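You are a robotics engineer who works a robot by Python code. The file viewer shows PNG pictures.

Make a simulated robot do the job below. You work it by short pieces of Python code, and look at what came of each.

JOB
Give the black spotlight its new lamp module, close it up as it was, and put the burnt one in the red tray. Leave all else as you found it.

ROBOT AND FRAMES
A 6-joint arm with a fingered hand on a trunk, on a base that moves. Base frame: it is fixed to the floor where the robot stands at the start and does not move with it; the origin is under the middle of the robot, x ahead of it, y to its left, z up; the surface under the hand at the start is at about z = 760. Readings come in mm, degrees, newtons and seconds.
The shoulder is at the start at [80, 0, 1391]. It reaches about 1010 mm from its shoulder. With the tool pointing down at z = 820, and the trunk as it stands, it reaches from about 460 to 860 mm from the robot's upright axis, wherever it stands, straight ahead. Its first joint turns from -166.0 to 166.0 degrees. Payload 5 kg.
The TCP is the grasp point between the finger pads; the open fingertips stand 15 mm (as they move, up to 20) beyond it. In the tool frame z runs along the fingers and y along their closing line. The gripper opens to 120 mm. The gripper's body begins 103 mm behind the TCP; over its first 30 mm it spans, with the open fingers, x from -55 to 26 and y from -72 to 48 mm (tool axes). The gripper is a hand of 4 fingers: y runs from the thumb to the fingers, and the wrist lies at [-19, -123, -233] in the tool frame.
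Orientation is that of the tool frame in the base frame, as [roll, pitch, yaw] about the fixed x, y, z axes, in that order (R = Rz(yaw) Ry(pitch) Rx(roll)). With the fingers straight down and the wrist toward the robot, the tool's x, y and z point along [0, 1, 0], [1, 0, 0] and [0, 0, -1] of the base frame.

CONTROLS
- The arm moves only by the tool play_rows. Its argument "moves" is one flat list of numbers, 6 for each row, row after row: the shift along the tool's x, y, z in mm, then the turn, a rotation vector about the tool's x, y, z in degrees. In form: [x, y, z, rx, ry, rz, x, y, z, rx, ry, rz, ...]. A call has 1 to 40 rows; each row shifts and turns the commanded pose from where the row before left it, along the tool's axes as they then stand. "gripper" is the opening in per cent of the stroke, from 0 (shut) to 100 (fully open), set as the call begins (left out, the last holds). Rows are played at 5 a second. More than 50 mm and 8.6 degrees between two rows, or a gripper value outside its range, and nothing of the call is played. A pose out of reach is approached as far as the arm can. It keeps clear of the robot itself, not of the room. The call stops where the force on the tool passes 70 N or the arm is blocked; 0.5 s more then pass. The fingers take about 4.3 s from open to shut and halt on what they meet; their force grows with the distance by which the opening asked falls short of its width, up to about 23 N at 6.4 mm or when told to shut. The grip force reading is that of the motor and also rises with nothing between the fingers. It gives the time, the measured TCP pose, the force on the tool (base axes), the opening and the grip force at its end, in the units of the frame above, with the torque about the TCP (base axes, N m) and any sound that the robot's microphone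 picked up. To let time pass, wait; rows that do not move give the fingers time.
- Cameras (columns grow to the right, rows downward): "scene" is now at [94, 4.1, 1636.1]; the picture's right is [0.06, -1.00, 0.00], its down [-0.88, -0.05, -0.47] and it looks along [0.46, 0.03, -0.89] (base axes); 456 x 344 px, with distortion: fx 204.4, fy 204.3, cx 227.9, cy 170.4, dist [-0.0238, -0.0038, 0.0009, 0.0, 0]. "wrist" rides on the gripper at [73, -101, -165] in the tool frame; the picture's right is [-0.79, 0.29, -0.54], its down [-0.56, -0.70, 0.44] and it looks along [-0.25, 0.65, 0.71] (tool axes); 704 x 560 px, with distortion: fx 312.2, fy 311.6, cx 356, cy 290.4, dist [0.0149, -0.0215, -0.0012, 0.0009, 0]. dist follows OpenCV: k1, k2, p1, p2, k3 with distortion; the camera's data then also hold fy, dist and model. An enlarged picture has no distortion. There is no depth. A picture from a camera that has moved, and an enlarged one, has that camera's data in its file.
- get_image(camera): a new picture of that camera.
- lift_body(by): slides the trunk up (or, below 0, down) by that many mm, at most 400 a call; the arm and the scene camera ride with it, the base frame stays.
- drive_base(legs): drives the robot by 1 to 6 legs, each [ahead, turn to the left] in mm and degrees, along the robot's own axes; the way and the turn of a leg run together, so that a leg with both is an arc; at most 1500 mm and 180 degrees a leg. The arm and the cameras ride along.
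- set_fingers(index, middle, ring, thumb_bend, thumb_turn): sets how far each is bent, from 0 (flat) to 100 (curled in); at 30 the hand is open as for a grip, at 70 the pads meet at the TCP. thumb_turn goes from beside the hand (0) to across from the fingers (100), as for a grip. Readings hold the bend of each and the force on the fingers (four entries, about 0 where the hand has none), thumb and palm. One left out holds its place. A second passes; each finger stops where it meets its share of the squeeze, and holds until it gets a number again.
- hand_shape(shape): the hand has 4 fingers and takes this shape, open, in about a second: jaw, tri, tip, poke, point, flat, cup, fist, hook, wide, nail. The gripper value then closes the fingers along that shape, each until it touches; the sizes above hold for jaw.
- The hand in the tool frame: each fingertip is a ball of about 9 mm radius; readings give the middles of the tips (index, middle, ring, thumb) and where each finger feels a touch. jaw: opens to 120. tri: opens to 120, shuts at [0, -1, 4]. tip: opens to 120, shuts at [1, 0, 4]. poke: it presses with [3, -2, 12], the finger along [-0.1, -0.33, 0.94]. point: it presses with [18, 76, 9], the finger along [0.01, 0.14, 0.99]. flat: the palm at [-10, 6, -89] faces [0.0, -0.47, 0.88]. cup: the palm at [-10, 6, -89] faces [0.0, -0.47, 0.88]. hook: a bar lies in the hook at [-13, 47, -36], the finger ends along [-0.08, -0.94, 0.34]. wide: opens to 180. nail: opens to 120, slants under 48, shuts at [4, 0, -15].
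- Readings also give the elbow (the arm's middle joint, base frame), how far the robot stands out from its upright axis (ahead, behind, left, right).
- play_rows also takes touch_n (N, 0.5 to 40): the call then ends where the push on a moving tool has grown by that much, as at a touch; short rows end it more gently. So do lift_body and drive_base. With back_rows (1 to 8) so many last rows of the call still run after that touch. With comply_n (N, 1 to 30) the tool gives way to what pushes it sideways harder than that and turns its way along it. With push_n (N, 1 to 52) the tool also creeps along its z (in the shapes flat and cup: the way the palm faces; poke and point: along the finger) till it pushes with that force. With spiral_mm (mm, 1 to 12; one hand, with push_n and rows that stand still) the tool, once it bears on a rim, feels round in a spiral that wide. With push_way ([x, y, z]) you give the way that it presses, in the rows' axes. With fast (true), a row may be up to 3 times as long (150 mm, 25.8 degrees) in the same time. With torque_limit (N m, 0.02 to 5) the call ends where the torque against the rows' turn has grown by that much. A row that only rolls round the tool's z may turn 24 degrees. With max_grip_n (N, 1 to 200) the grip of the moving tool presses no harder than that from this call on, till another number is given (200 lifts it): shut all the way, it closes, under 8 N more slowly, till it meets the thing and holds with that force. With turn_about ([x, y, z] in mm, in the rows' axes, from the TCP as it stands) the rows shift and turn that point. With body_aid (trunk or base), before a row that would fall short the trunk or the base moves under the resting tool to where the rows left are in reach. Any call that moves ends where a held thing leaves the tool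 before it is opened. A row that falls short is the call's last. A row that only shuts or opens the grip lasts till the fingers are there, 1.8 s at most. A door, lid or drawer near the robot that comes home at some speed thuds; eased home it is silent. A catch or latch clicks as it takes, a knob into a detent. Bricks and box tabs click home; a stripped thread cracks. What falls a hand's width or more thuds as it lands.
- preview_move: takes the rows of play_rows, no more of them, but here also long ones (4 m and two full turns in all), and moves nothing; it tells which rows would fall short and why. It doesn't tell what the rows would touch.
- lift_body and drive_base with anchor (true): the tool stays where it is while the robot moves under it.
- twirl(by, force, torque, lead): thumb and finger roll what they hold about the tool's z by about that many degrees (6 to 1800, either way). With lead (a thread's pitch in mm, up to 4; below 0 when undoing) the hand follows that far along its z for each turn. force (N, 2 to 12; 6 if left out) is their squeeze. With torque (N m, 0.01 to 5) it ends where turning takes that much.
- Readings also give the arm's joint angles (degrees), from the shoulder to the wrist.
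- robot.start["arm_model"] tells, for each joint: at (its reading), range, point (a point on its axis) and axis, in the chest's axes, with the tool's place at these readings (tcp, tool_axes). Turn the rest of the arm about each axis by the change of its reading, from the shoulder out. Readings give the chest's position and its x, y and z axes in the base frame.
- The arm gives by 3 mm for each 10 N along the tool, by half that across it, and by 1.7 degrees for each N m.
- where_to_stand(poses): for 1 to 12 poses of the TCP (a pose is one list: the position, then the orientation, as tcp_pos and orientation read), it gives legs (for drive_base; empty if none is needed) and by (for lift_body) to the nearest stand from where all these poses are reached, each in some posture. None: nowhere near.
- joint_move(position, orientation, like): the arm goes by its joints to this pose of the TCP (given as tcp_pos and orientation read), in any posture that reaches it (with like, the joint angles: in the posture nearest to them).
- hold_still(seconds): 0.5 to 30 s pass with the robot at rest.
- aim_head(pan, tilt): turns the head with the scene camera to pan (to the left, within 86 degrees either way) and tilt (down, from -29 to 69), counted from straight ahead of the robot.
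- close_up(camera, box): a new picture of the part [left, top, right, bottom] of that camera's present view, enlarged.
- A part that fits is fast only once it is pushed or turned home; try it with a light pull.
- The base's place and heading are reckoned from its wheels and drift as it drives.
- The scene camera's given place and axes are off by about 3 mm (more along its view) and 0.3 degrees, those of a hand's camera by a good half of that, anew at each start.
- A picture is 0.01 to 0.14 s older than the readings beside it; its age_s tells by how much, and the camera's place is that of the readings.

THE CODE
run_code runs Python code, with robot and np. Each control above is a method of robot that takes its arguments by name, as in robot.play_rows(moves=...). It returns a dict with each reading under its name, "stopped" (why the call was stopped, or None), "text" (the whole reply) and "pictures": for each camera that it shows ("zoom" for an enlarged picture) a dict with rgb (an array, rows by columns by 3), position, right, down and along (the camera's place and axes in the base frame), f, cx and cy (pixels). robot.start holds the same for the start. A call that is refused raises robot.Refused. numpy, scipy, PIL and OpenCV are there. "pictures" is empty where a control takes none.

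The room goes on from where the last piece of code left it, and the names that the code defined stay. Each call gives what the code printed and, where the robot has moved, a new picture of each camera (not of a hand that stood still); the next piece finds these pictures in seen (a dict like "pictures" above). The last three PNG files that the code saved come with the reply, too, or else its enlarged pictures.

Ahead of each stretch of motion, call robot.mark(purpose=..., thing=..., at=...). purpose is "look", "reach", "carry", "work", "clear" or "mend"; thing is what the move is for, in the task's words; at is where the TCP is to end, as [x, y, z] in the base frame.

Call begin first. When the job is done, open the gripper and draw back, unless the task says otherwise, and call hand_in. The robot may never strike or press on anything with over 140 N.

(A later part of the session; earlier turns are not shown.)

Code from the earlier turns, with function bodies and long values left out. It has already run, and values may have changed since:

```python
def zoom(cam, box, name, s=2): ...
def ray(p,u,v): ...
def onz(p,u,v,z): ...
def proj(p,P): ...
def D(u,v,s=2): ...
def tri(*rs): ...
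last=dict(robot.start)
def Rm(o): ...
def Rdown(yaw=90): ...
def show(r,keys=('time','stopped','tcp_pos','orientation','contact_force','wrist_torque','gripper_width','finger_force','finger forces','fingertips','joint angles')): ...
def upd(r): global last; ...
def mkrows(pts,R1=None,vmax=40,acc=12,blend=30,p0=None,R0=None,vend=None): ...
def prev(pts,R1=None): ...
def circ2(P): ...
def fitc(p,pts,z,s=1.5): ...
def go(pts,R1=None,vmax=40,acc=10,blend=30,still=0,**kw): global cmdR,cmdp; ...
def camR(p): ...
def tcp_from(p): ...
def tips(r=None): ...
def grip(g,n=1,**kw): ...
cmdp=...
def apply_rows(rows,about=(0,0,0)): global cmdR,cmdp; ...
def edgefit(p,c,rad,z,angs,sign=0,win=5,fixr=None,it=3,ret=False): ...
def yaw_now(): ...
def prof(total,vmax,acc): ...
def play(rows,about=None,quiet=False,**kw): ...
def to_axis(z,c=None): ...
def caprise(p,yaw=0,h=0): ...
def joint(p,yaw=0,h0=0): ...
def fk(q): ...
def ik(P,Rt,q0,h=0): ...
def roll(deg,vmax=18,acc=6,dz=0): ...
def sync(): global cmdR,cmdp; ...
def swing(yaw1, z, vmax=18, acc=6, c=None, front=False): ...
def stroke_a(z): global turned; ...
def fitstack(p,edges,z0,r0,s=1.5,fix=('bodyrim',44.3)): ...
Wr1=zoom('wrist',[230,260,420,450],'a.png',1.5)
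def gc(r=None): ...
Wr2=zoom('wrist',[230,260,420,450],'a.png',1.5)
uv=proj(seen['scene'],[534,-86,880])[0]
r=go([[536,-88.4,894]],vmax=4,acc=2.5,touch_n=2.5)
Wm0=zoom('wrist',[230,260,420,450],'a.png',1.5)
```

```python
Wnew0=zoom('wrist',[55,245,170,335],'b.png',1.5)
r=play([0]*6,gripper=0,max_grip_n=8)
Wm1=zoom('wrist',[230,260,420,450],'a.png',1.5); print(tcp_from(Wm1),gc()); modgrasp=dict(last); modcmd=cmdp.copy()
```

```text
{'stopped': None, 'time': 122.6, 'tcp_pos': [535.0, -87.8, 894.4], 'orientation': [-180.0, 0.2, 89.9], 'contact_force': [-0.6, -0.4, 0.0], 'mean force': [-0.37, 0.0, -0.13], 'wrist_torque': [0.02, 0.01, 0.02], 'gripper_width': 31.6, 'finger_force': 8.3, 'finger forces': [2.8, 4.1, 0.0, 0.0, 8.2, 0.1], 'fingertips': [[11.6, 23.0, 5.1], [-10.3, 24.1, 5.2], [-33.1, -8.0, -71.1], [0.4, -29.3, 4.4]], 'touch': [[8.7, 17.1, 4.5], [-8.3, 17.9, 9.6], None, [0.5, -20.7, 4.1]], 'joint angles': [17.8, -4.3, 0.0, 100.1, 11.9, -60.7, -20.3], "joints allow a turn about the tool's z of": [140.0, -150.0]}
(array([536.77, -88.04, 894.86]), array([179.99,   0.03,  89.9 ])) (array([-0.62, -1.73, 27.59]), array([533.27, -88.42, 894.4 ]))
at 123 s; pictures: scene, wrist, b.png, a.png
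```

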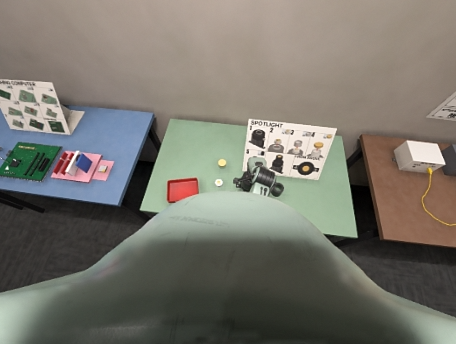

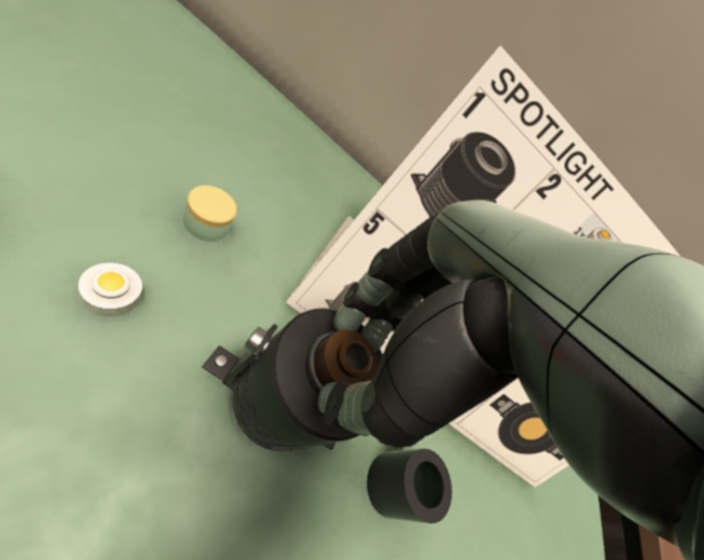

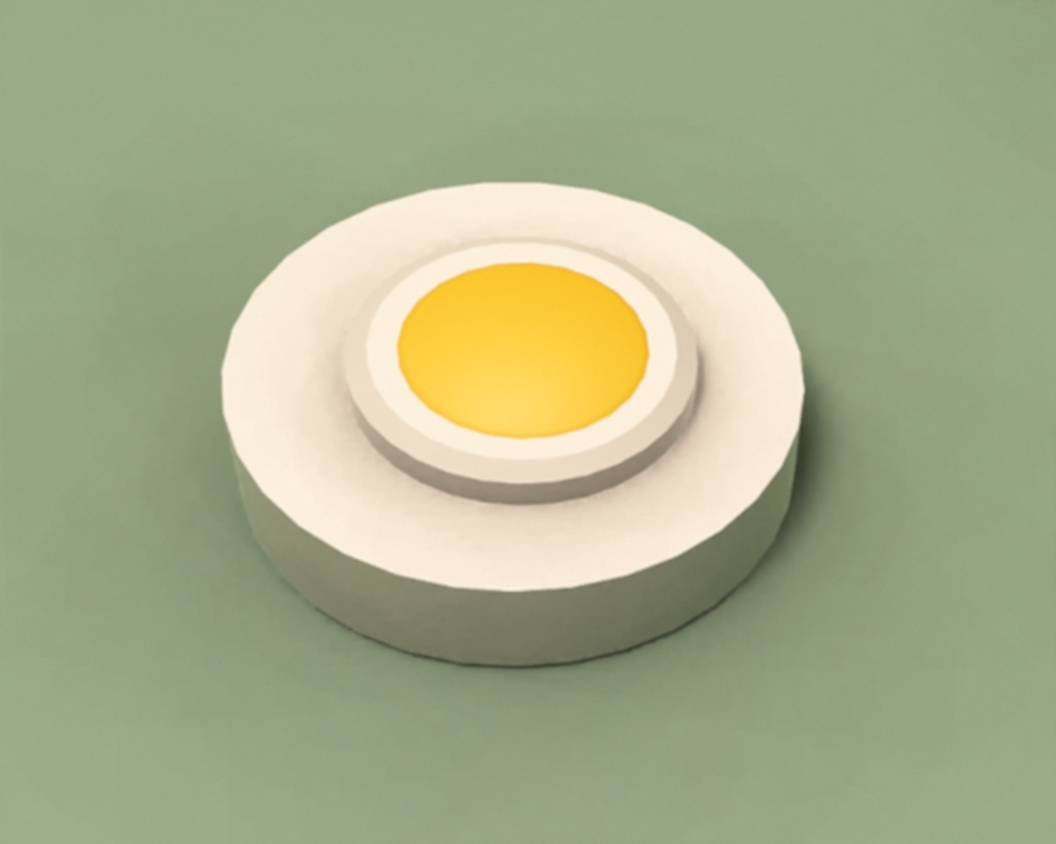

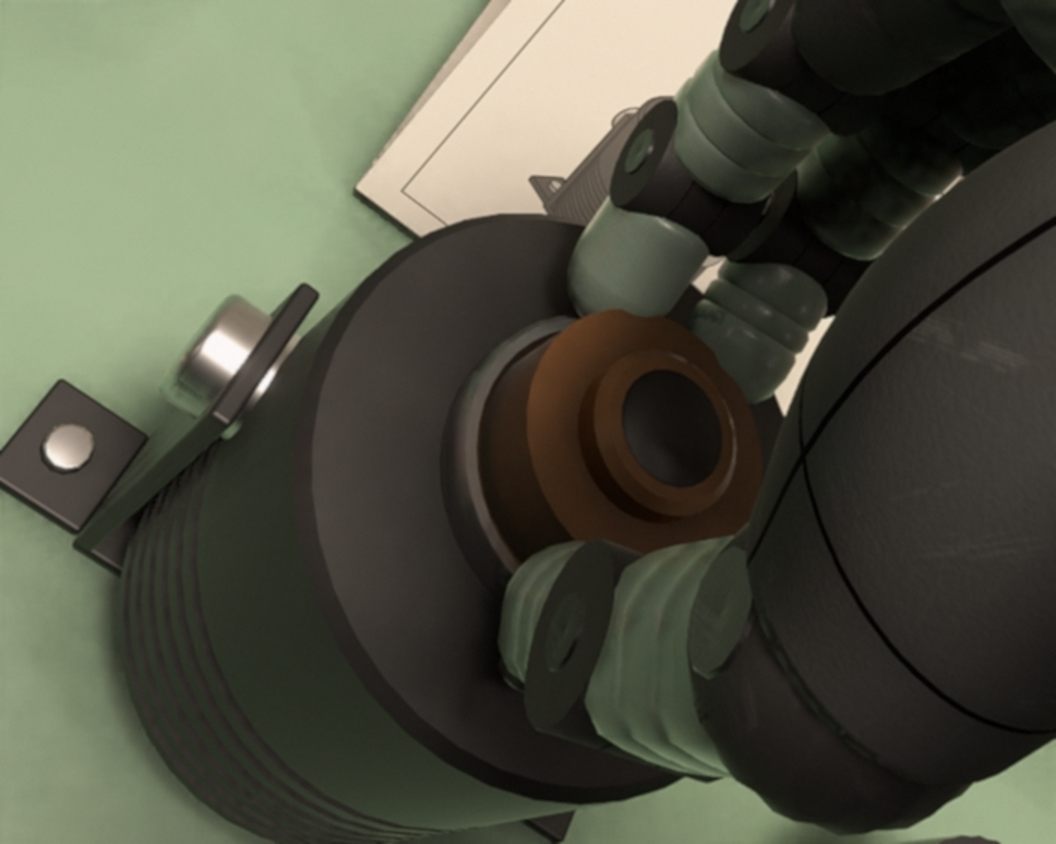

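```python
robot.mark(purpose='carry',thing='burnt lamp module',at=[492,264,783])
r=play(sum([[0,0,-d,0,0,0] for d in (1,1,2,3,4,5,5,3)],[]),touch_n=6)
if r['stopped']: sync()
Wm2=zoom('wrist',[230,260,420,450],'a.png',1.5); print(tcp_from(Wm2),gc())
```

```text
{'stopped': None, 'time': 124.5, 'tcp_pos': [537.3, -89.6, 918.3], 'orientation': [179.9, 0.2, 89.8], 'contact_force': [0.2, 0.0, 0.0], 'wrist_torque': [0.0, -0.02, 0.0], 'gripper_width': 31.5, 'finger_force': 7.7, 'finger forces': [3.2, 4.2, 0.0, 0.0, 7.6, 0.0], 'fingertips': [[11.6, 23.0, 5.1], [-10.9, 23.5, 4.6], [-32.7, -5.6, -77.0], [0.4, -29.3, 4.4]], 'touch': [[7.6, 16.5, 5.7], [-9.1, 17.2, 4.9], None, [1.0, -20.8, 3.8]], 'joint angles': [17.8, -4.2, 0.0, 104.1, 11.5, -64.7, -19.4], "joints allow a turn about the tool's z of": [120.0, -110.0]}
(array([536.58, -88.08, 920.05]), array([-179.94,   -0.02,   89.91])) (array([-0.21, -1.82, 27.49]), array([535.48, -89.8 , 918.3 ]))
at 125 s; pictures: scene, wrist, a.png
```

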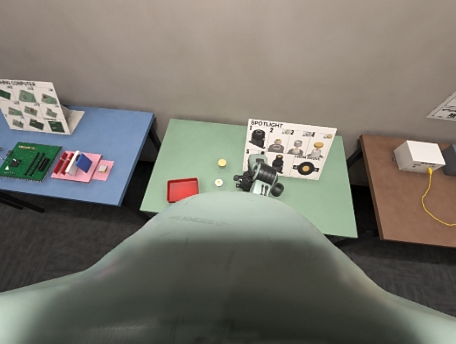

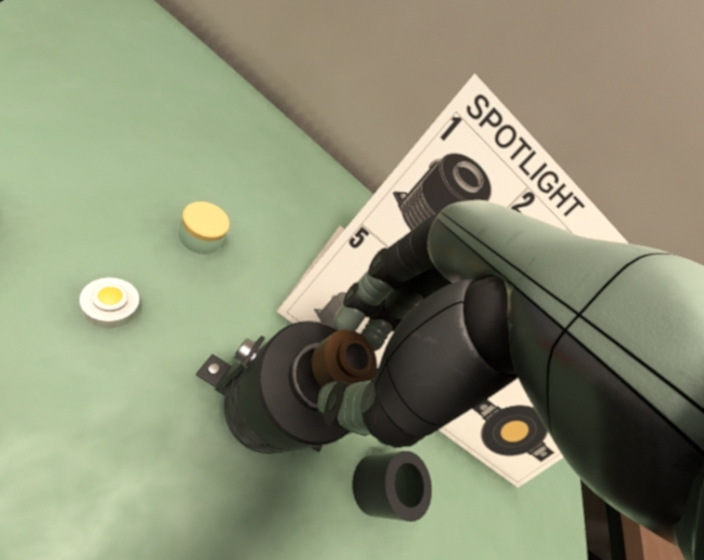

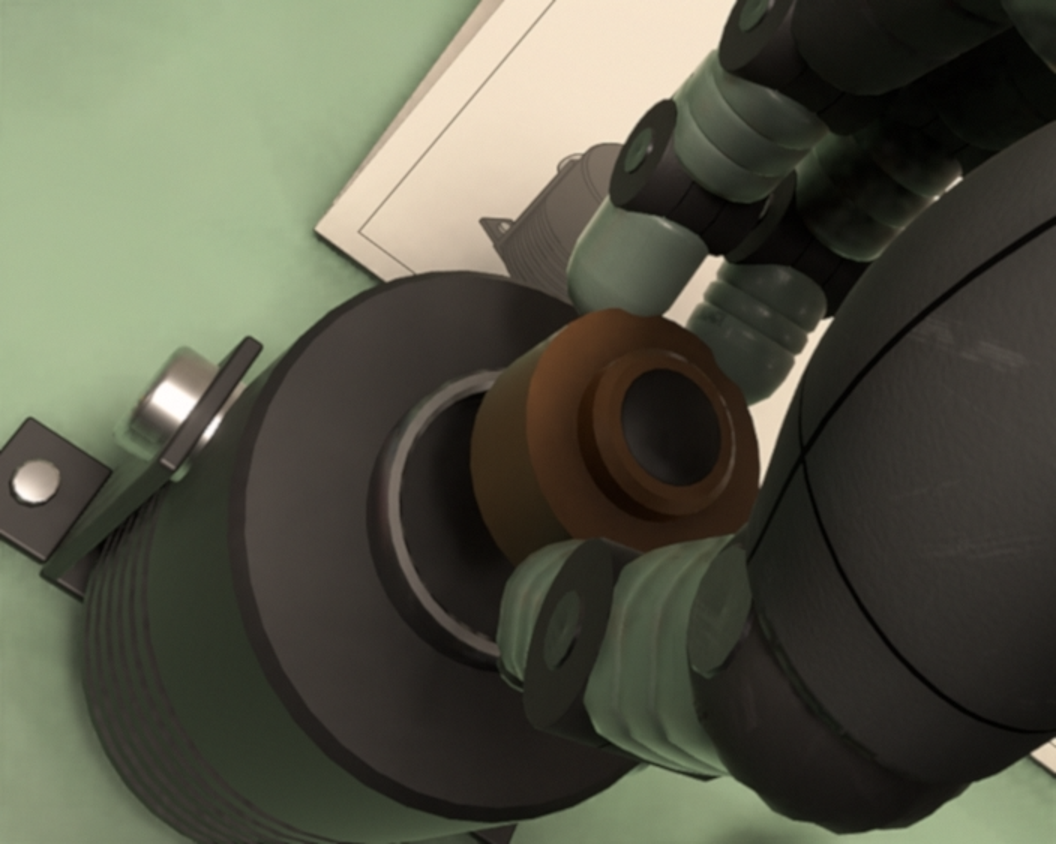

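```python
r=go([[534,-70,926],[489,260,905],[489,260,794]],vmax=44,acc=9,blend=[15,70])
r=go([[489,260,776]],vmax=2.5,acc=2.5,touch_n=2.5)
if r['stopped']: sync()
Wm3=zoom('wrist',[230,260,420,450],'a.png',1.5)
uv=proj(seen['scene'],[534,-86,880])[0]
S3=zoom('scene',[int(uv[0]-20),int(uv[1]-15),int(uv[0]+20),int(uv[1]+15)],'b.png')
newW=[(222,380),(252,290),(330,225),(430,190),(520,182),(620,196),(720,245),(785,320),(804,395),(780,472),(700,543),(600,582),(510,591),(400,577),(305,528),(245,460)]
for z in (774,777,780): print(fitc(Wnew0,newW,z))
```

```text
{'time': 127.8, 'stopped': None, 'tcp_pos': [489.4, 260.0, 793.3], 'orientation': [-180.0, 0.2, 89.8], 'contact_force': [-0.5, 0.9, -0.2], 'wrist_torque': [0.04, 0.0, -0.02], 'gripper_width': 31.2, 'finger_force': 7.7, 'finger forces': [3.2, 4.6, 0.1, 0.0, 7.8, 0.0], 'fingertips': [[11.6, 23.0, 5.1], [-10.9, 23.5, 4.6], [-32.7, -5.6, -77.0], [0.4, -29.3, 4.4]], 'joint angles': [-40.1, 1.5, 0.0, 76.6, -29.5, -52.3, 53.0]}
touch [[8.2, 17.5, 5.0], [-8.7, 17.3, 5.4], None, [0.4, -20.8, 4.3]]
{'time': 129.7, 'stopped': "stopped in row 7: the force on the tool changed by as much as was asked; the commanded pose now lies on the row's line, as far along as the tool got", 'tcp_pos': [488.4, 260.2, 783.1], 'orientation': [-180.0, 0.2, 89.9], 'contact_force': [-0.2, 0.2, 0.1], 'wrist_torque': [0.02, 0.01, -0.01], 'gripper_width': 31.2, 'finger_force': 7.3, 'finger forces': [3.4, 4.6, 0.0, 0.1, 7.8, 0.0], 'fingertips': [[10.7, 22.9, 5.1], [-12.3, 22.9, 4.7], [-32.7, -5.6, -77.0], [0.4, -29.3, 4.4]], 'joint angles': [-40.2, 2.1, 0.0, 74.0, -30.4, -50.6, 54.4]}
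STOPPED - resync cmd
touch [[7.4, 17.4, 4.9], [-10.7, 16.3, 5.3], None, [1.2, -20.1, 4.8]]
cmd [489.04 260.19 782.69] [180.   0.  90.]
(array([545.59,  78.64,  20.57]), 0.12)
(array([544.43,  77.66,  20.35]), 0.12)
(array([543.27,  76.68,  20.14]), 0.12)
at 130 s; pictures: scene, wrist, a.png, b.png
```

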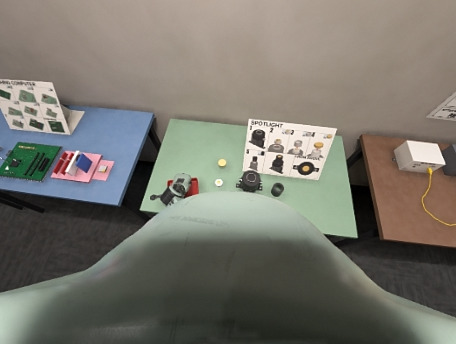

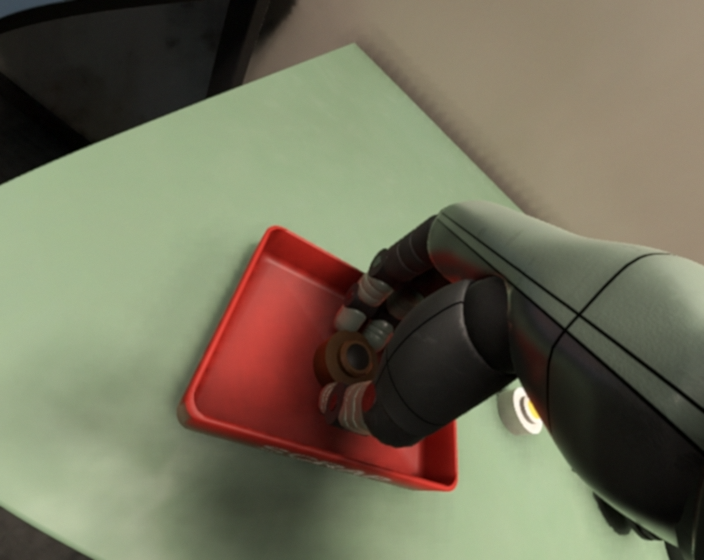

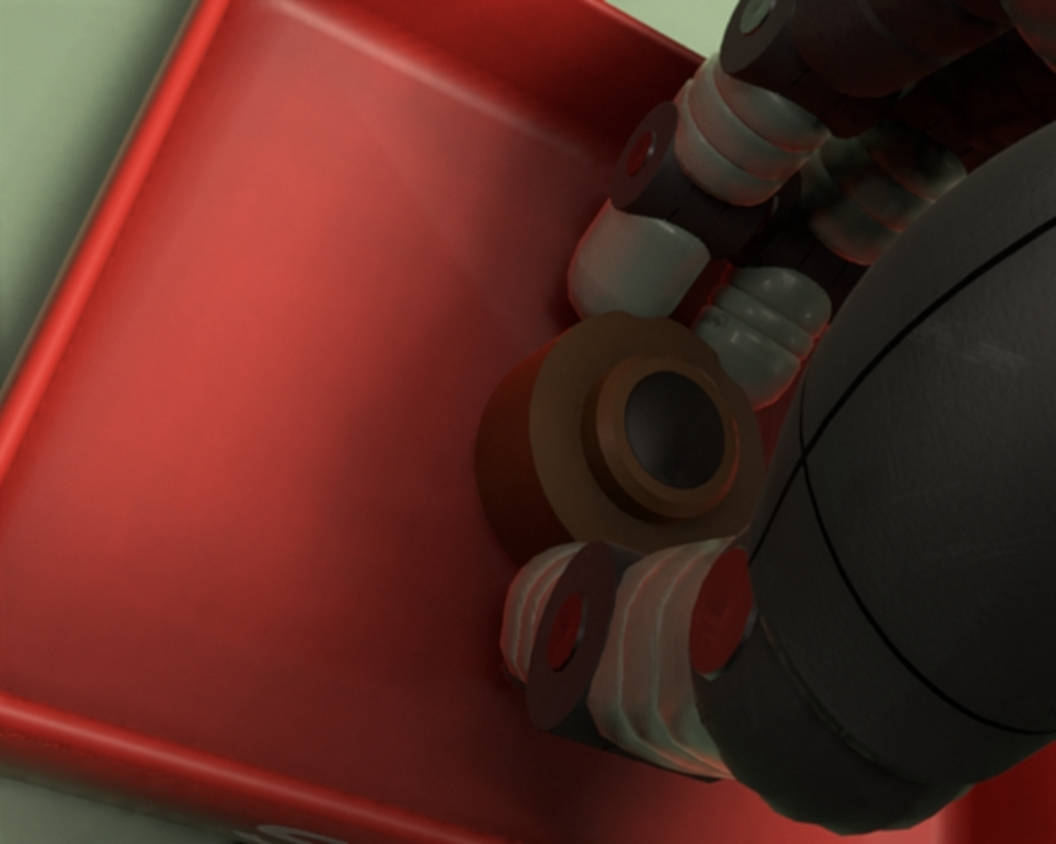

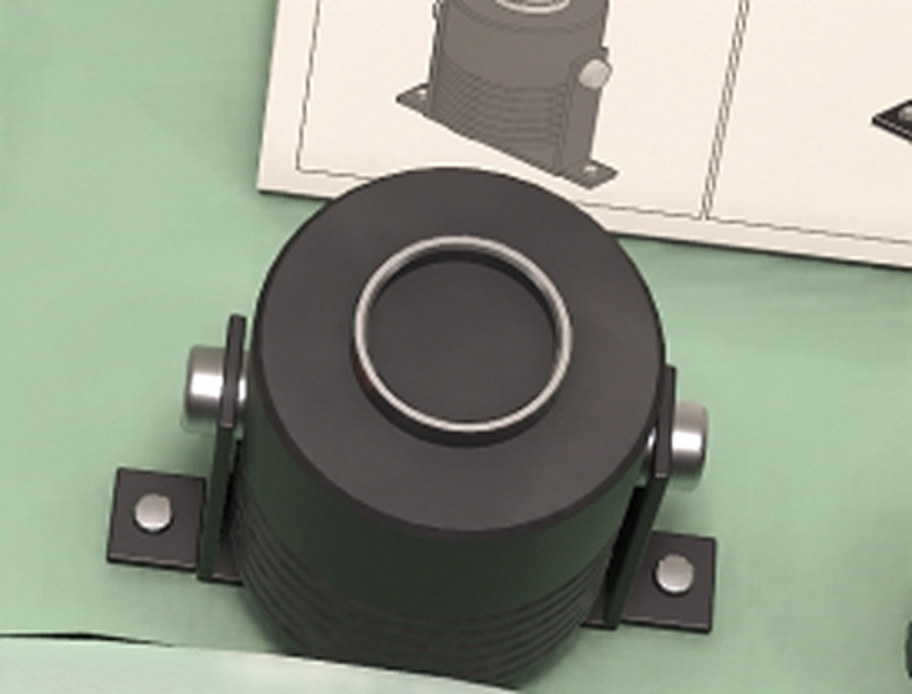

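```python
robot.mark(purpose='clear',thing='burnt lamp module',at=[489,260,830])
r=play([0]*6,gripper=45)
robot.mark(purpose='reach',thing='new lamp module',at=[544,77.7,779])
r=go([[489,260,845],[544,77.9,845],[544,77.9,800]],Rdown(),vmax=38,acc=7,blend=[35,35],gripper=52)
Wn0=zoom('wrist',[230,260,420,450],'a.png',1.5); print(tcp_from(Wn0))
print(edgefit(Wn0,(543.3,77),20.1,778.5,np.r_[-60:170:4],win=14),edgefit(Wm0,(534,-88.5),20.1,893.5,np.r_[-60:170:4],win=8),tcp_from(Wm0))
```

```text
{'stopped': None, 'time': 131.3, 'tcp_pos': [488.2, 260.1, 783.2], 'orientation': [-180.0, 0.2, 89.8], 'contact_force': [-1.5, 0.5, 0.7], 'mean force': [-0.09, -0.18, 0.26], 'wrist_torque': [0.02, 0.01, -0.03], 'gripper_width': 53.2, 'finger_force': 0.2, 'finger forces': [0.0, 0.5, 0.0, 0.1, 0.2, 0.1], 'fingertips': [[11.8, 35.6, 5.0], [-11.3, 36.1, 5.8], [-33.2, -7.7, -66.4], [-0.1, -36.6, 3.8]], 'touch': [None, [-9.0, 64.0, -12.6], None, None], 'joint angles': [-40.2, 2.1, 0.0, 74.0, -30.4, -50.6, 54.5], "joints allow a turn about the tool's z of": [80.0, -130.0]}
{'time': 134.1, 'stopped': None, 'tcp_pos': [542.6, 76.5, 800.0], 'orientation': [-180.0, 0.2, 89.9], 'contact_force': [0.1, -0.4, 0.5], 'wrist_torque': [-0.03, 0.01, 0.0], 'gripper_width': 62.7, 'finger_force': 0.0, 'finger forces': [0.0, 0.0, 0.0, 0.1, 0.1, 0.0], 'fingertips': [[11.7, 39.9, 4.4], [-10.8, 41.3, 4.7], [-33.2, -7.7, -66.4], [0.1, -42.0, 4.1]], 'joint angles': [-9.7, -3.0, 0.0, 82.8, -8.7, -43.6, 14.0]}
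(array([543.23,  76.52, 801.07]), array([-179.92,    0.  ,   89.89]))
(array([547.52,  80.57,  20.5 ]), 0.91) (array([535.49, -86.66,  18.46]), 0.71) (array([537.11, -87.8 , 894.77]), array([179.98,   0.02,  89.9 ]))
at 134 s; pictures: scene, wrist, a.png
```

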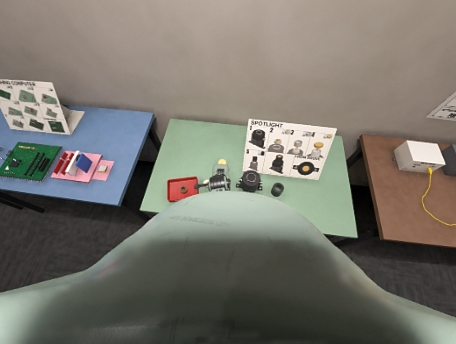

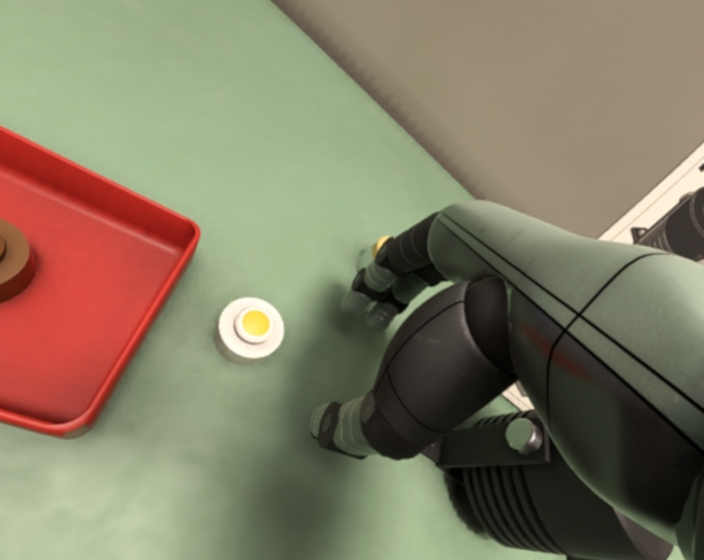

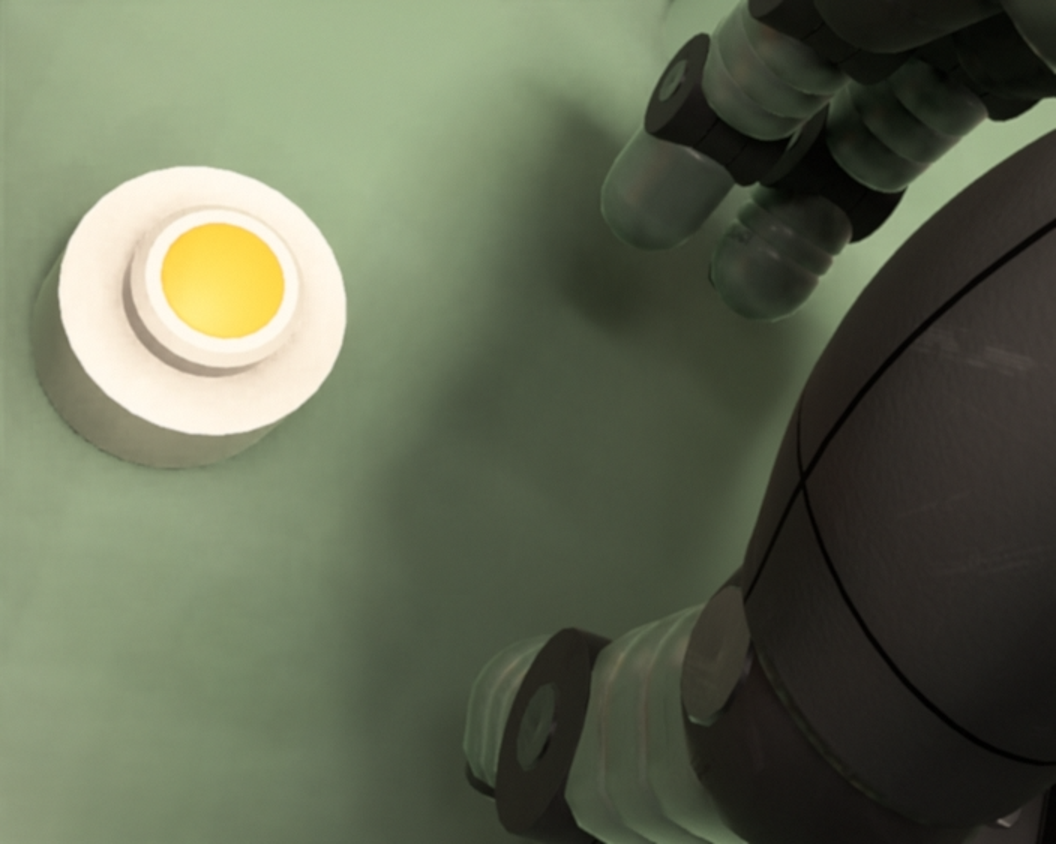

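```python
print(last['text'])
Sx=zoom('scene',[155,150,245,218],'a.png')
nw=[(59,290),(78,225),(130,180),(195,166),(260,183),(320,235),(346,310),(330,370),(285,417),(215,435),(140,412),(82,358)]
for z in (774,778,782): print(fitc(Wn0,nw,z))
Wn=seen['wrist']
print('tray corners',onz(Wn,200,224,788),onz(Wn,82,437,788))
Wtr=zoom('wrist',[0,110,400,440],'b.png',1.5)
```

```text
time: 134.1
tcp_pos: [542.6, 76.5, 800.0]
orientation: [-180.0, 0.2, 89.9]
contact_force: [0.1, -0.4, 0.5]
wrist_torque: [-0.03, 0.01, 0.0]
gripper_width: 62.7
finger_force: 0.0
shape: tri
bend: [49.0, 49.0, 95.0, 49.0, 100.0]
finger forces: [0.0, 0.0, 0.0, 0.1, 0.1, 0.0]
fingertips: [[11.7, 39.9, 4.4], [-10.8, 41.3, 4.7], [-33.2, -7.7, -66.4], [0.1, -42.0, 4.1]]
joint angles: [-9.7, -3.0, 0.0, 82.8, -8.7, -43.6, 14.0]
elbow: [96.5, 2.1, 1134.0]
joints allow a turn about the tool's z of: [120.0, -120.0]
trunk travel left (down, up): [-820.0, 20.0]
robot x, y, heading: [0.4, -0.1, -0.1]
stands out: [624.0, 296.0, 338.0, 338.0]
chest position: [0.5, -0.5, 1540.7]
chest axes: [[1.0, 0.0, 0.0001], [0.0, 1.0, 0.0], [-0.0001, 0.0, 1.0]]
head pan, tilt: [3.6, 62.2]
(array([538.34, 137.29,  20.74]), 0.22)
(array([536.32, 137.55,  20.31]), 0.21)
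(array([534.31, 137.81,  19.88]), 0.21)
tray corners [572.47 200.71 788.  ] [449.62 171.96 788.  ]
at 134 s; pictures: a.png, b.png
```

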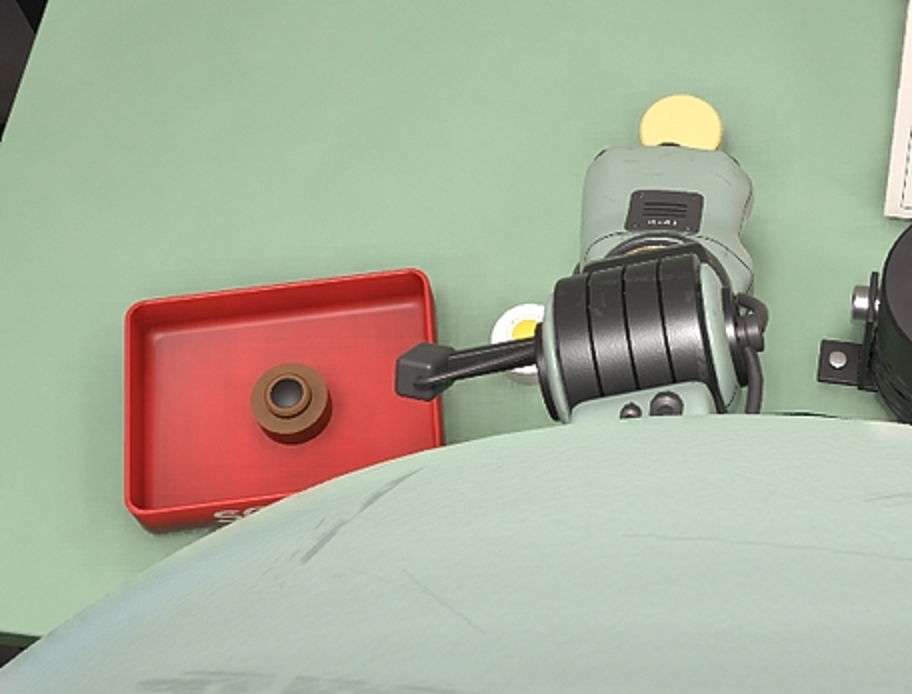

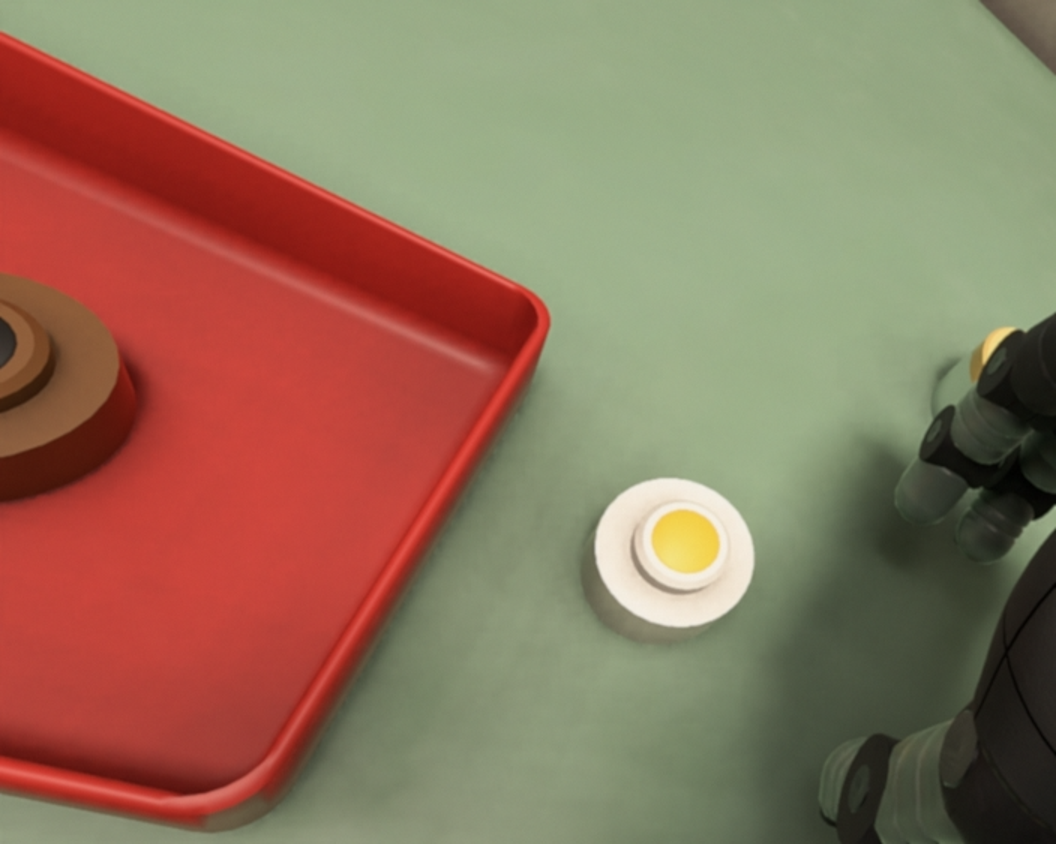

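```python
def fitz(p,pts,rad,z0,s=1.5):
    c,_=fitc(p,pts,z0,s); z=p['position'][2]-(p['position'][2]-z0)*rad/c[2]
    return np.r_[fitc(p,pts,z,s)[0][:2],z]
ow=[(527,415),(540,362),(575,323),(622,312),(680,327),(730,372),(760,440),(762,490),(745,548),(705,581),(660,588),(600,566),(548,505)]
relold=fitz(Wm0,ow,20.2,893)-tcp_from(Wm0)[0]; print('old rel',relold,'new',fitz(Wn0,nw,20.2,778))
robot.mark(purpose='reach',thing='new lamp module',at=[537.5,137.5,779])
r=go([[537.5,137,802],[537.5,137.2,779.5]],Rdown(),vmax=16,acc=4,blend=18,still=1)
Wn1=zoom('wrist',[230,260,420,450],'a.png',1.5); print(tcp_from(Wn1))
```

```text
old rel [-3.27 -1.    1.14] new [535.81 137.62 779.01]
{'time': 136.0, 'stopped': None, 'tcp_pos': [536.7, 137.8, 778.8], 'orientation': [-180.0, 0.2, 89.8], 'contact_force': [-0.7, 0.8, -0.3], 'wrist_torque': [0.0, -0.02, 0.01], 'gripper_width': 62.7, 'finger_force': 0.0, 'finger forces': [0.0, 0.0, 0.0, 0.1, 0.0, 0.0], 'fingertips': [[11.7, 39.9, 4.4], [-10.8, 41.3, 4.7], [-33.2, -7.7, -66.4], [0.1, -42.0, 4.1]], 'joint angles': [-19.6, -0.4, 0.0, 76.1, -17.9, -41.8, 29.4]}
(array([537.74, 136.89, 777.78]), array([-179.9 ,    0.04,   89.88]))
at 136 s; pictures: scene, wrist, a.png
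```

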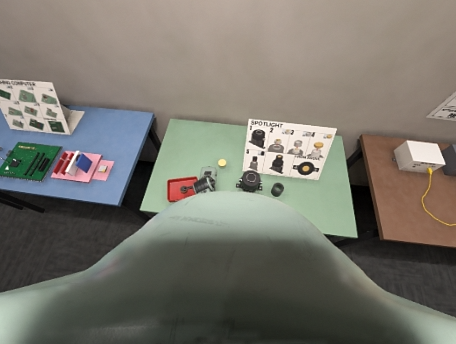

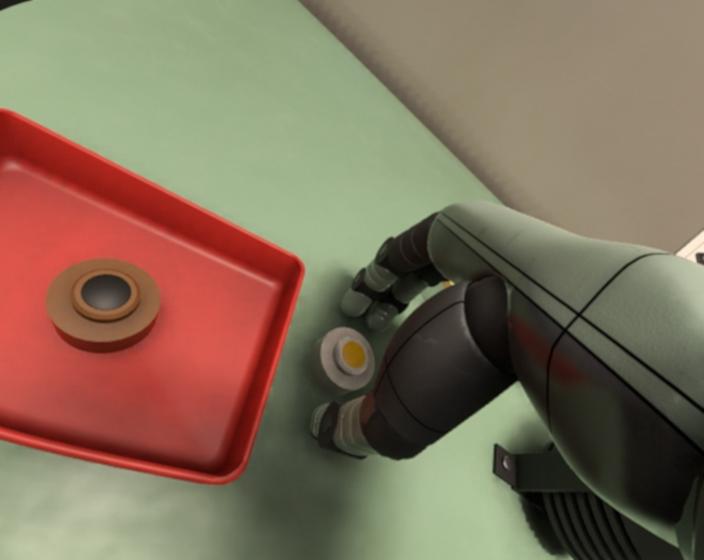

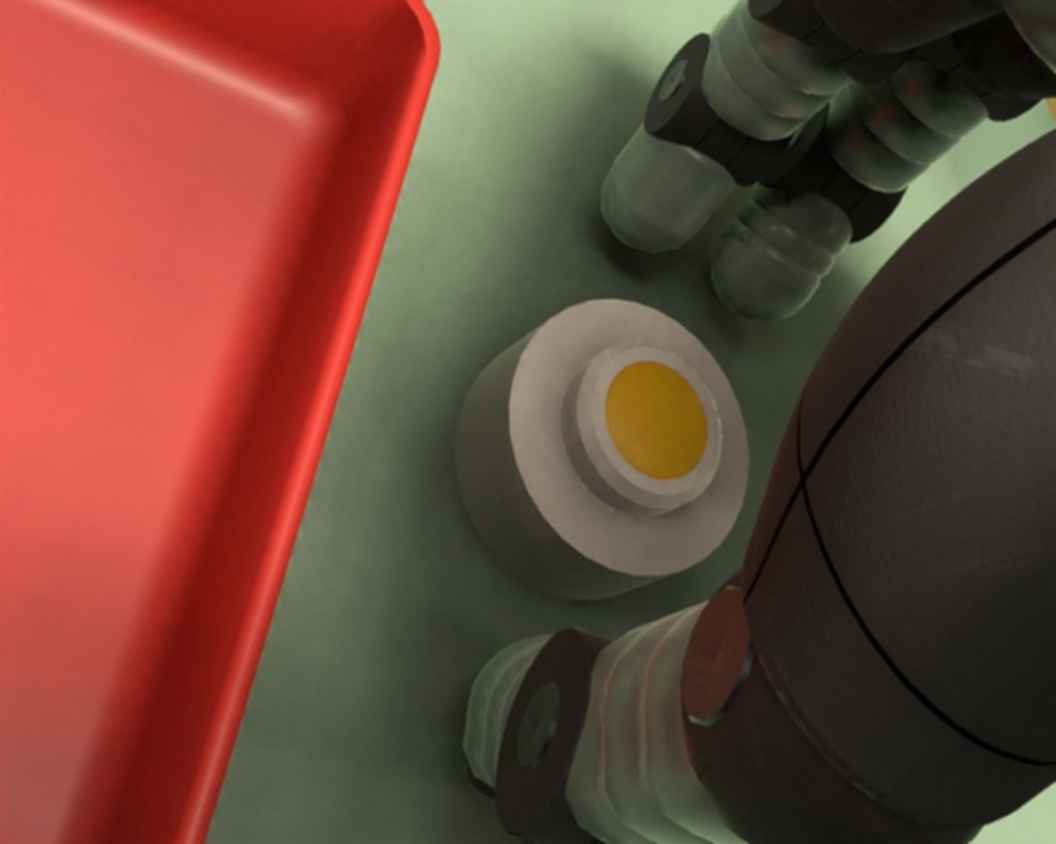

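```python
r=play([1.7,0,0,0,0,0]+[0]*6,gripper=0,max_grip_n=8,quiet=True)
r=play([0]*6,gripper=0)
if r['finger forces'][4]<6: r=play([0]*12)
Wn2=zoom('wrist',[230,260,420,450],'a.png',1.5); print(tcp_from(Wn2),gc())
```

```text
{'stopped': None, 'time': 137.6, 'tcp_pos': [537.4, 139.4, 778.6], 'orientation': [179.9, 0.2, 89.9], 'contact_force': [-0.2, 0.0, -0.4], 'mean force': [0.08, -0.18, 0.35], 'wrist_torque': [0.01, -0.02, 0.01], 'gripper_width': 30.9, 'finger_force': 5.0, 'finger forces': [1.0, 1.4, 0.1, 0.0, 2.3, 0.0], 'fingertips': [[12.7, 23.4, 5.8], [-11.2, 21.4, 5.1], [-33.2, -7.7, -66.4], [0.0, -31.2, 3.8]], 'touch': [[9.4, 16.1, 4.9], [-6.0, 15.3, 5.0], None, [0.8, -23.4, 4.2]], 'joint angles': [-19.7, -0.4, 0.0, 76.1, -18.0, -41.9, 29.5], "joints allow a turn about the tool's z of": [100.0, -110.0]}
{'stopped': None, 'time': 138.5, 'tcp_pos': [537.2, 139.4, 778.6], 'orientation': [179.9, 0.2, 89.8], 'contact_force': [0.3, 0.4, -0.1], 'mean force': [-0.01, -0.25, 0.42], 'wrist_torque': [-0.01, -0.02, 0.02], 'gripper_width': 29.5, 'finger_force': 6.7, 'finger forces': [3.9, 2.4, 0.1, 0.0, 6.1, 0.0], 'fingertips': [[12.7, 23.4, 5.8], [-11.5, 22.1, 4.8], [-33.0, -7.0, -75.0], [-1.2, -29.2, 4.2]], 'touch': [[9.3, 16.4, 4.9], [-6.5, 15.9, 4.9], None, [1.1, -21.9, 4.0]], 'joint angles': [-19.7, -0.4, 0.0, 76.1, -18.0, -41.8, 29.5], "joints allow a turn about the tool's z of": [100.0, -110.0]}
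(array([538.01, 138.41, 779.17]), array([-179.91,    0.02,   89.92])) (array([ 1.92, -1.89, 27.49]), array([535.32, 141.33, 778.59]))
at 139 s; pictures: scene, wrist, a.png
```

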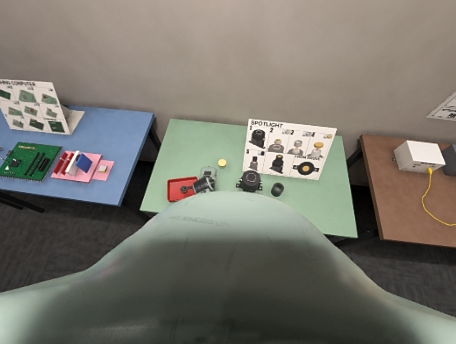

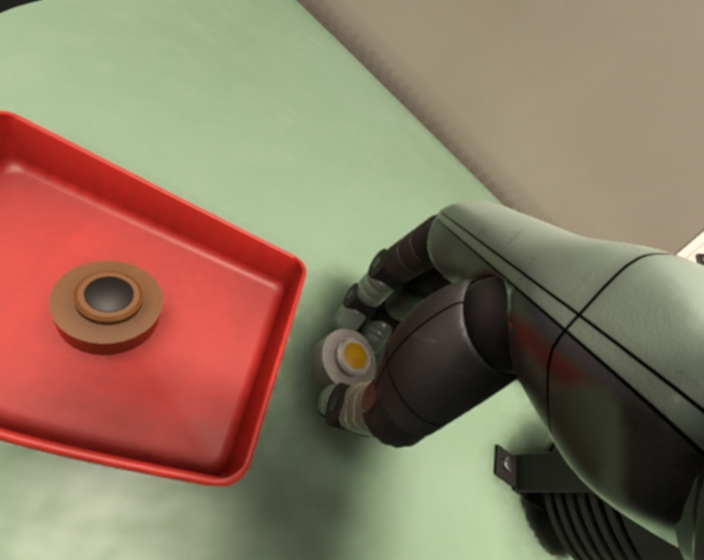

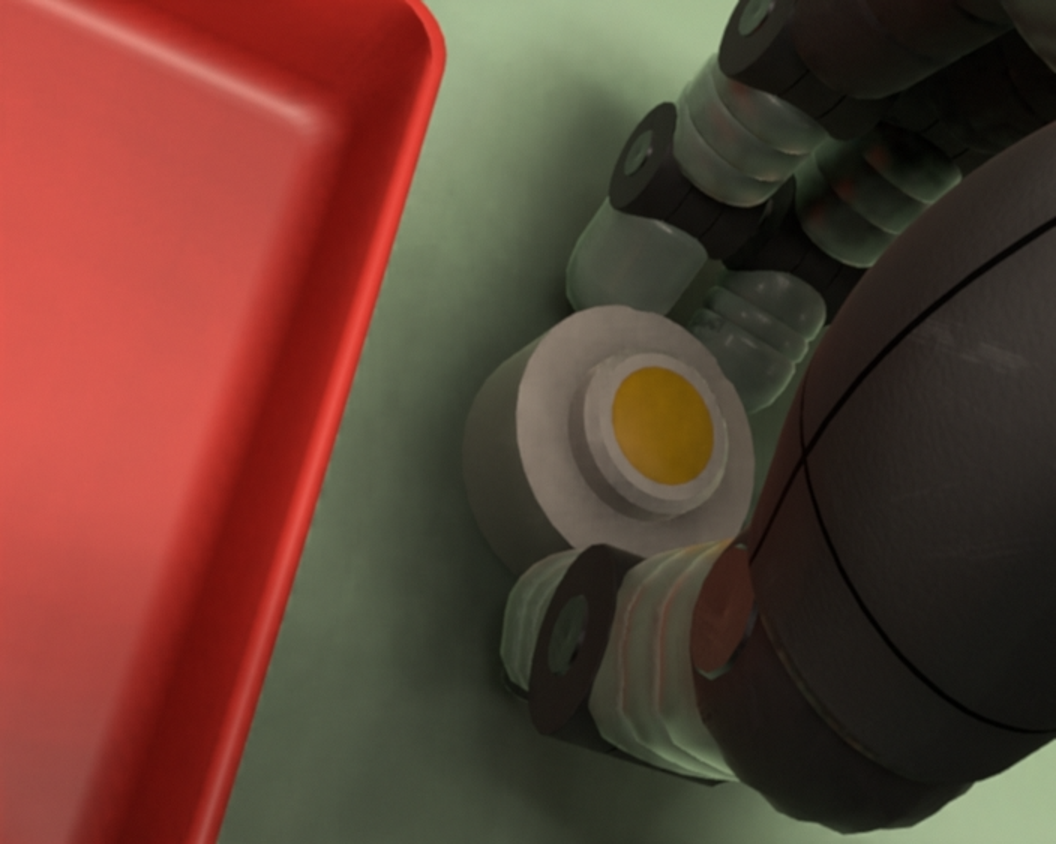

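```python
robot.mark(purpose='carry',thing='new lamp module',at=[536.2,-89.2,894])
r=go([[cmdp[0],cmdp[1],935],[536.2,-89,935],[536.2,-89,907]],Rdown(),vmax=40,acc=6,blend=[80,22],still=1)
Wn3=zoom('wrist',[230,260,420,450],'a.png',1.5); print(tcp_from(Wn3),gc())
def c3(p,c,rad,z,angs,sign=0,win=8):
    f,sd=edgefit(p,c,rad,z,angs,sign=sign,win=win,it=4)
    o=p['position']; k=rad/f[2]
    return o+(np.r_[f[:2],z]-o)*k,sd
def body(p,yaw=0):
    P,sd=c3(p,(533.6,-88.6),43.6,874.5,np.r_[35:185:1.5]+yaw,sign=-1,win=9)
    return P,P-tcp_from(p)[0],sd
for p in (Wm0,Wm1,Wm2,Wn3,Wr1,Wr2): print(body(p))
```

```text
{'time': 142.2, 'stopped': None, 'tcp_pos': [534.5, -90.3, 908.6], 'orientation': [-180.0, 0.1, 89.9], 'contact_force': [0.0, 0.3, 0.3], 'wrist_torque': [-0.01, -0.01, 0.02], 'gripper_width': 30.6, 'finger_force': 7.8, 'finger forces': [5.2, 2.5, 0.0, 0.0, 7.8, 0.0], 'fingertips': [[12.7, 23.4, 5.8], [-10.7, 22.0, 4.0], [-32.6, -4.9, -78.7], [-1.2, -29.2, 4.2]], 'joint angles': [18.0, -4.3, 0.0, 102.4, 11.9, -63.0, -20.1]}
touch [[9.3, 17.3, 5.2], [-6.9, 16.3, 3.9], None, [1.8, -21.7, 3.8]]
(array([536.63, -89.77, 907.77]), array([-179.84,   -0.04,   89.93])) (array([ 2.48, -2.04, 27.41]), array([532.46, -87.82, 908.6 ]))
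(array([534.45, -89.41, 875.05]), array([ -2.66,  -1.61, -19.72]), 0.27)
(array([534.33, -89.41, 875.34]), array([ -2.44,  -1.37, -19.52]), 0.19)
(array([533.34, -88.75, 875.41]), array([ -3.24,  -0.67, -44.64]), 0.05)
(array([533.97, -89.63, 874.32]), array([ -2.66,   0.14, -33.45]), 0.13)
(array([534.64, -89.76, 873.76]), array([ -3.34,  -1.19, -36.8 ]), 0.15)
(array([533.89, -89.74, 874.5 ]), array([ -2.56,   0.41, -60.27]), 0.05)
at 142 s; pictures: scene, wrist, a.png
```

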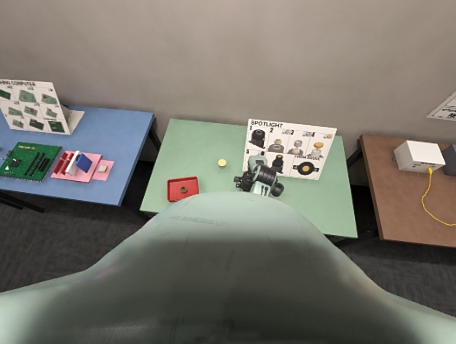

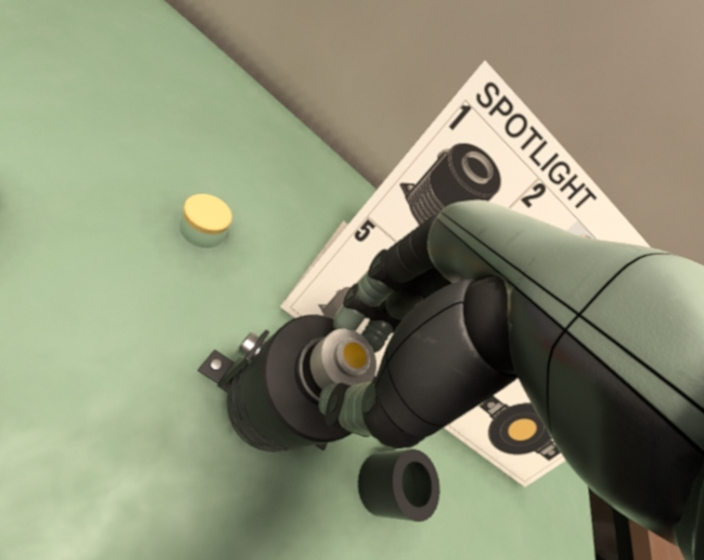

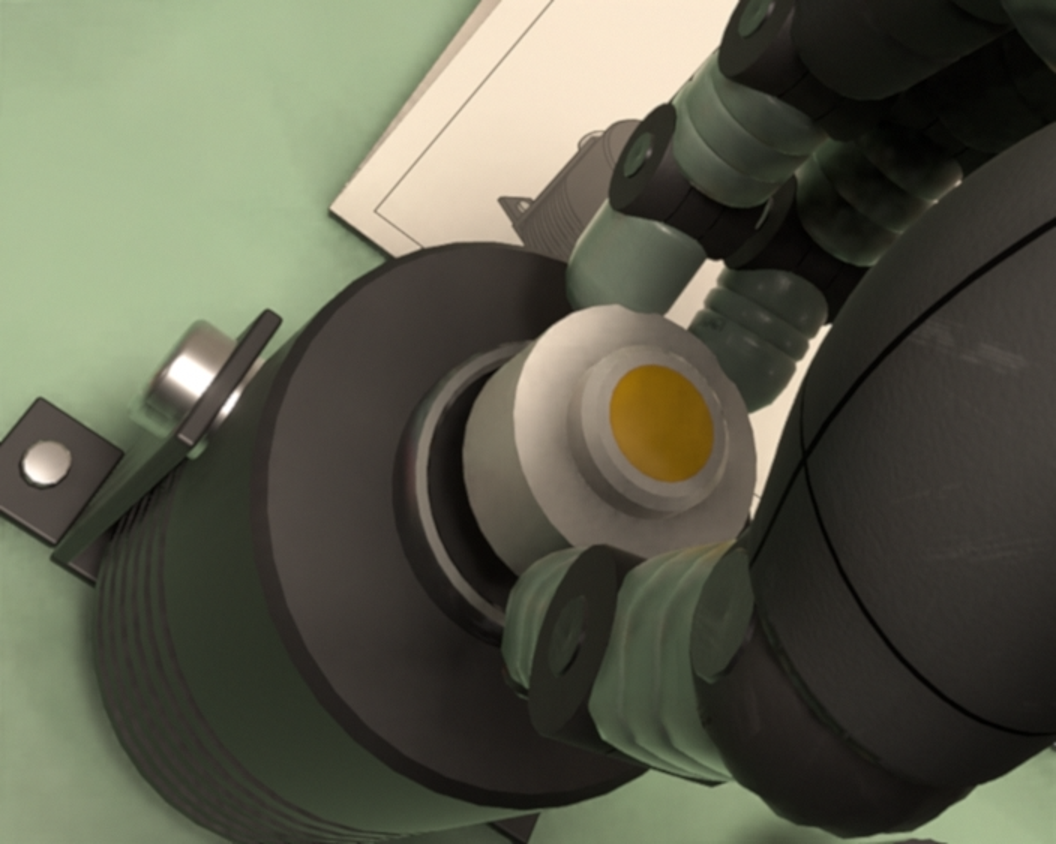

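```python
r=go([[536.2,-89.2,890]],vmax=2,acc=2,touch_n=4)
if r['stopped']: sync()
Wn4=zoom('wrist',[230,260,420,450],'a.png',1.5); print(body(Wn4)); print(r['text'][:300])
```

```text
{'time': 144.6, 'stopped': "stopped in row 9: the force on the tool changed by as much as was asked; the commanded pose now lies on the row's line, as far along as the tool got", 'tcp_pos': [536.3, -89.5, 893.8], 'orientation': [-180.0, 0.2, 89.9], 'contact_force': [0.4, -0.1, 2.1], 'wrist_torque': [0.03, 0.02, 0.0], 'gripper_width': 29.9, 'finger_force': 6.8, 'finger forces': [4.6, 3.0, 0.0, 0.1, 7.7, 0.0], 'fingertips': [[11.1, 23.1, 4.1], [-11.6, 22.2, 5.0], [-32.6, -4.9, -78.7], [-2.1, -29.3, 4.2]], 'joint angles': [17.8, -4.2, 0.0, 99.8, 12.0, -60.5, -20.5]}
STOPPED - resync cmd
touch [[10.0, 15.5, 4.7], [-6.8, 16.7, 10.9], None, [0.3, -23.3, 4.4]]
cmd [535.79 -88.92 893.39] [-179.99    0.01   90.  ]
(array([532.85, -89.33, 875.51]), array([ -3.27,  -0.38, -18.89]), 0.23)
time: 144.6
tcp_pos: [536.3, -89.5, 893.8]
orientation: [-180.0, 0.2, 89.9]
contact_force: [0.4, -0.1, 2.1]
wrist_torque: [0.03, 0.02, 0.0]
gripper_width: 29.9
finger_force: 6.8
shape: tri
bend: [61.0, 61.0, 100.0, 58.0, 100.0]
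finger forces: [4.6, 3.0, 0.0, 0.1, 7.7, 0.0]
fingertips: [[11.1, 23.1,
at 145 s; pictures: scene, wrist, a.png
```

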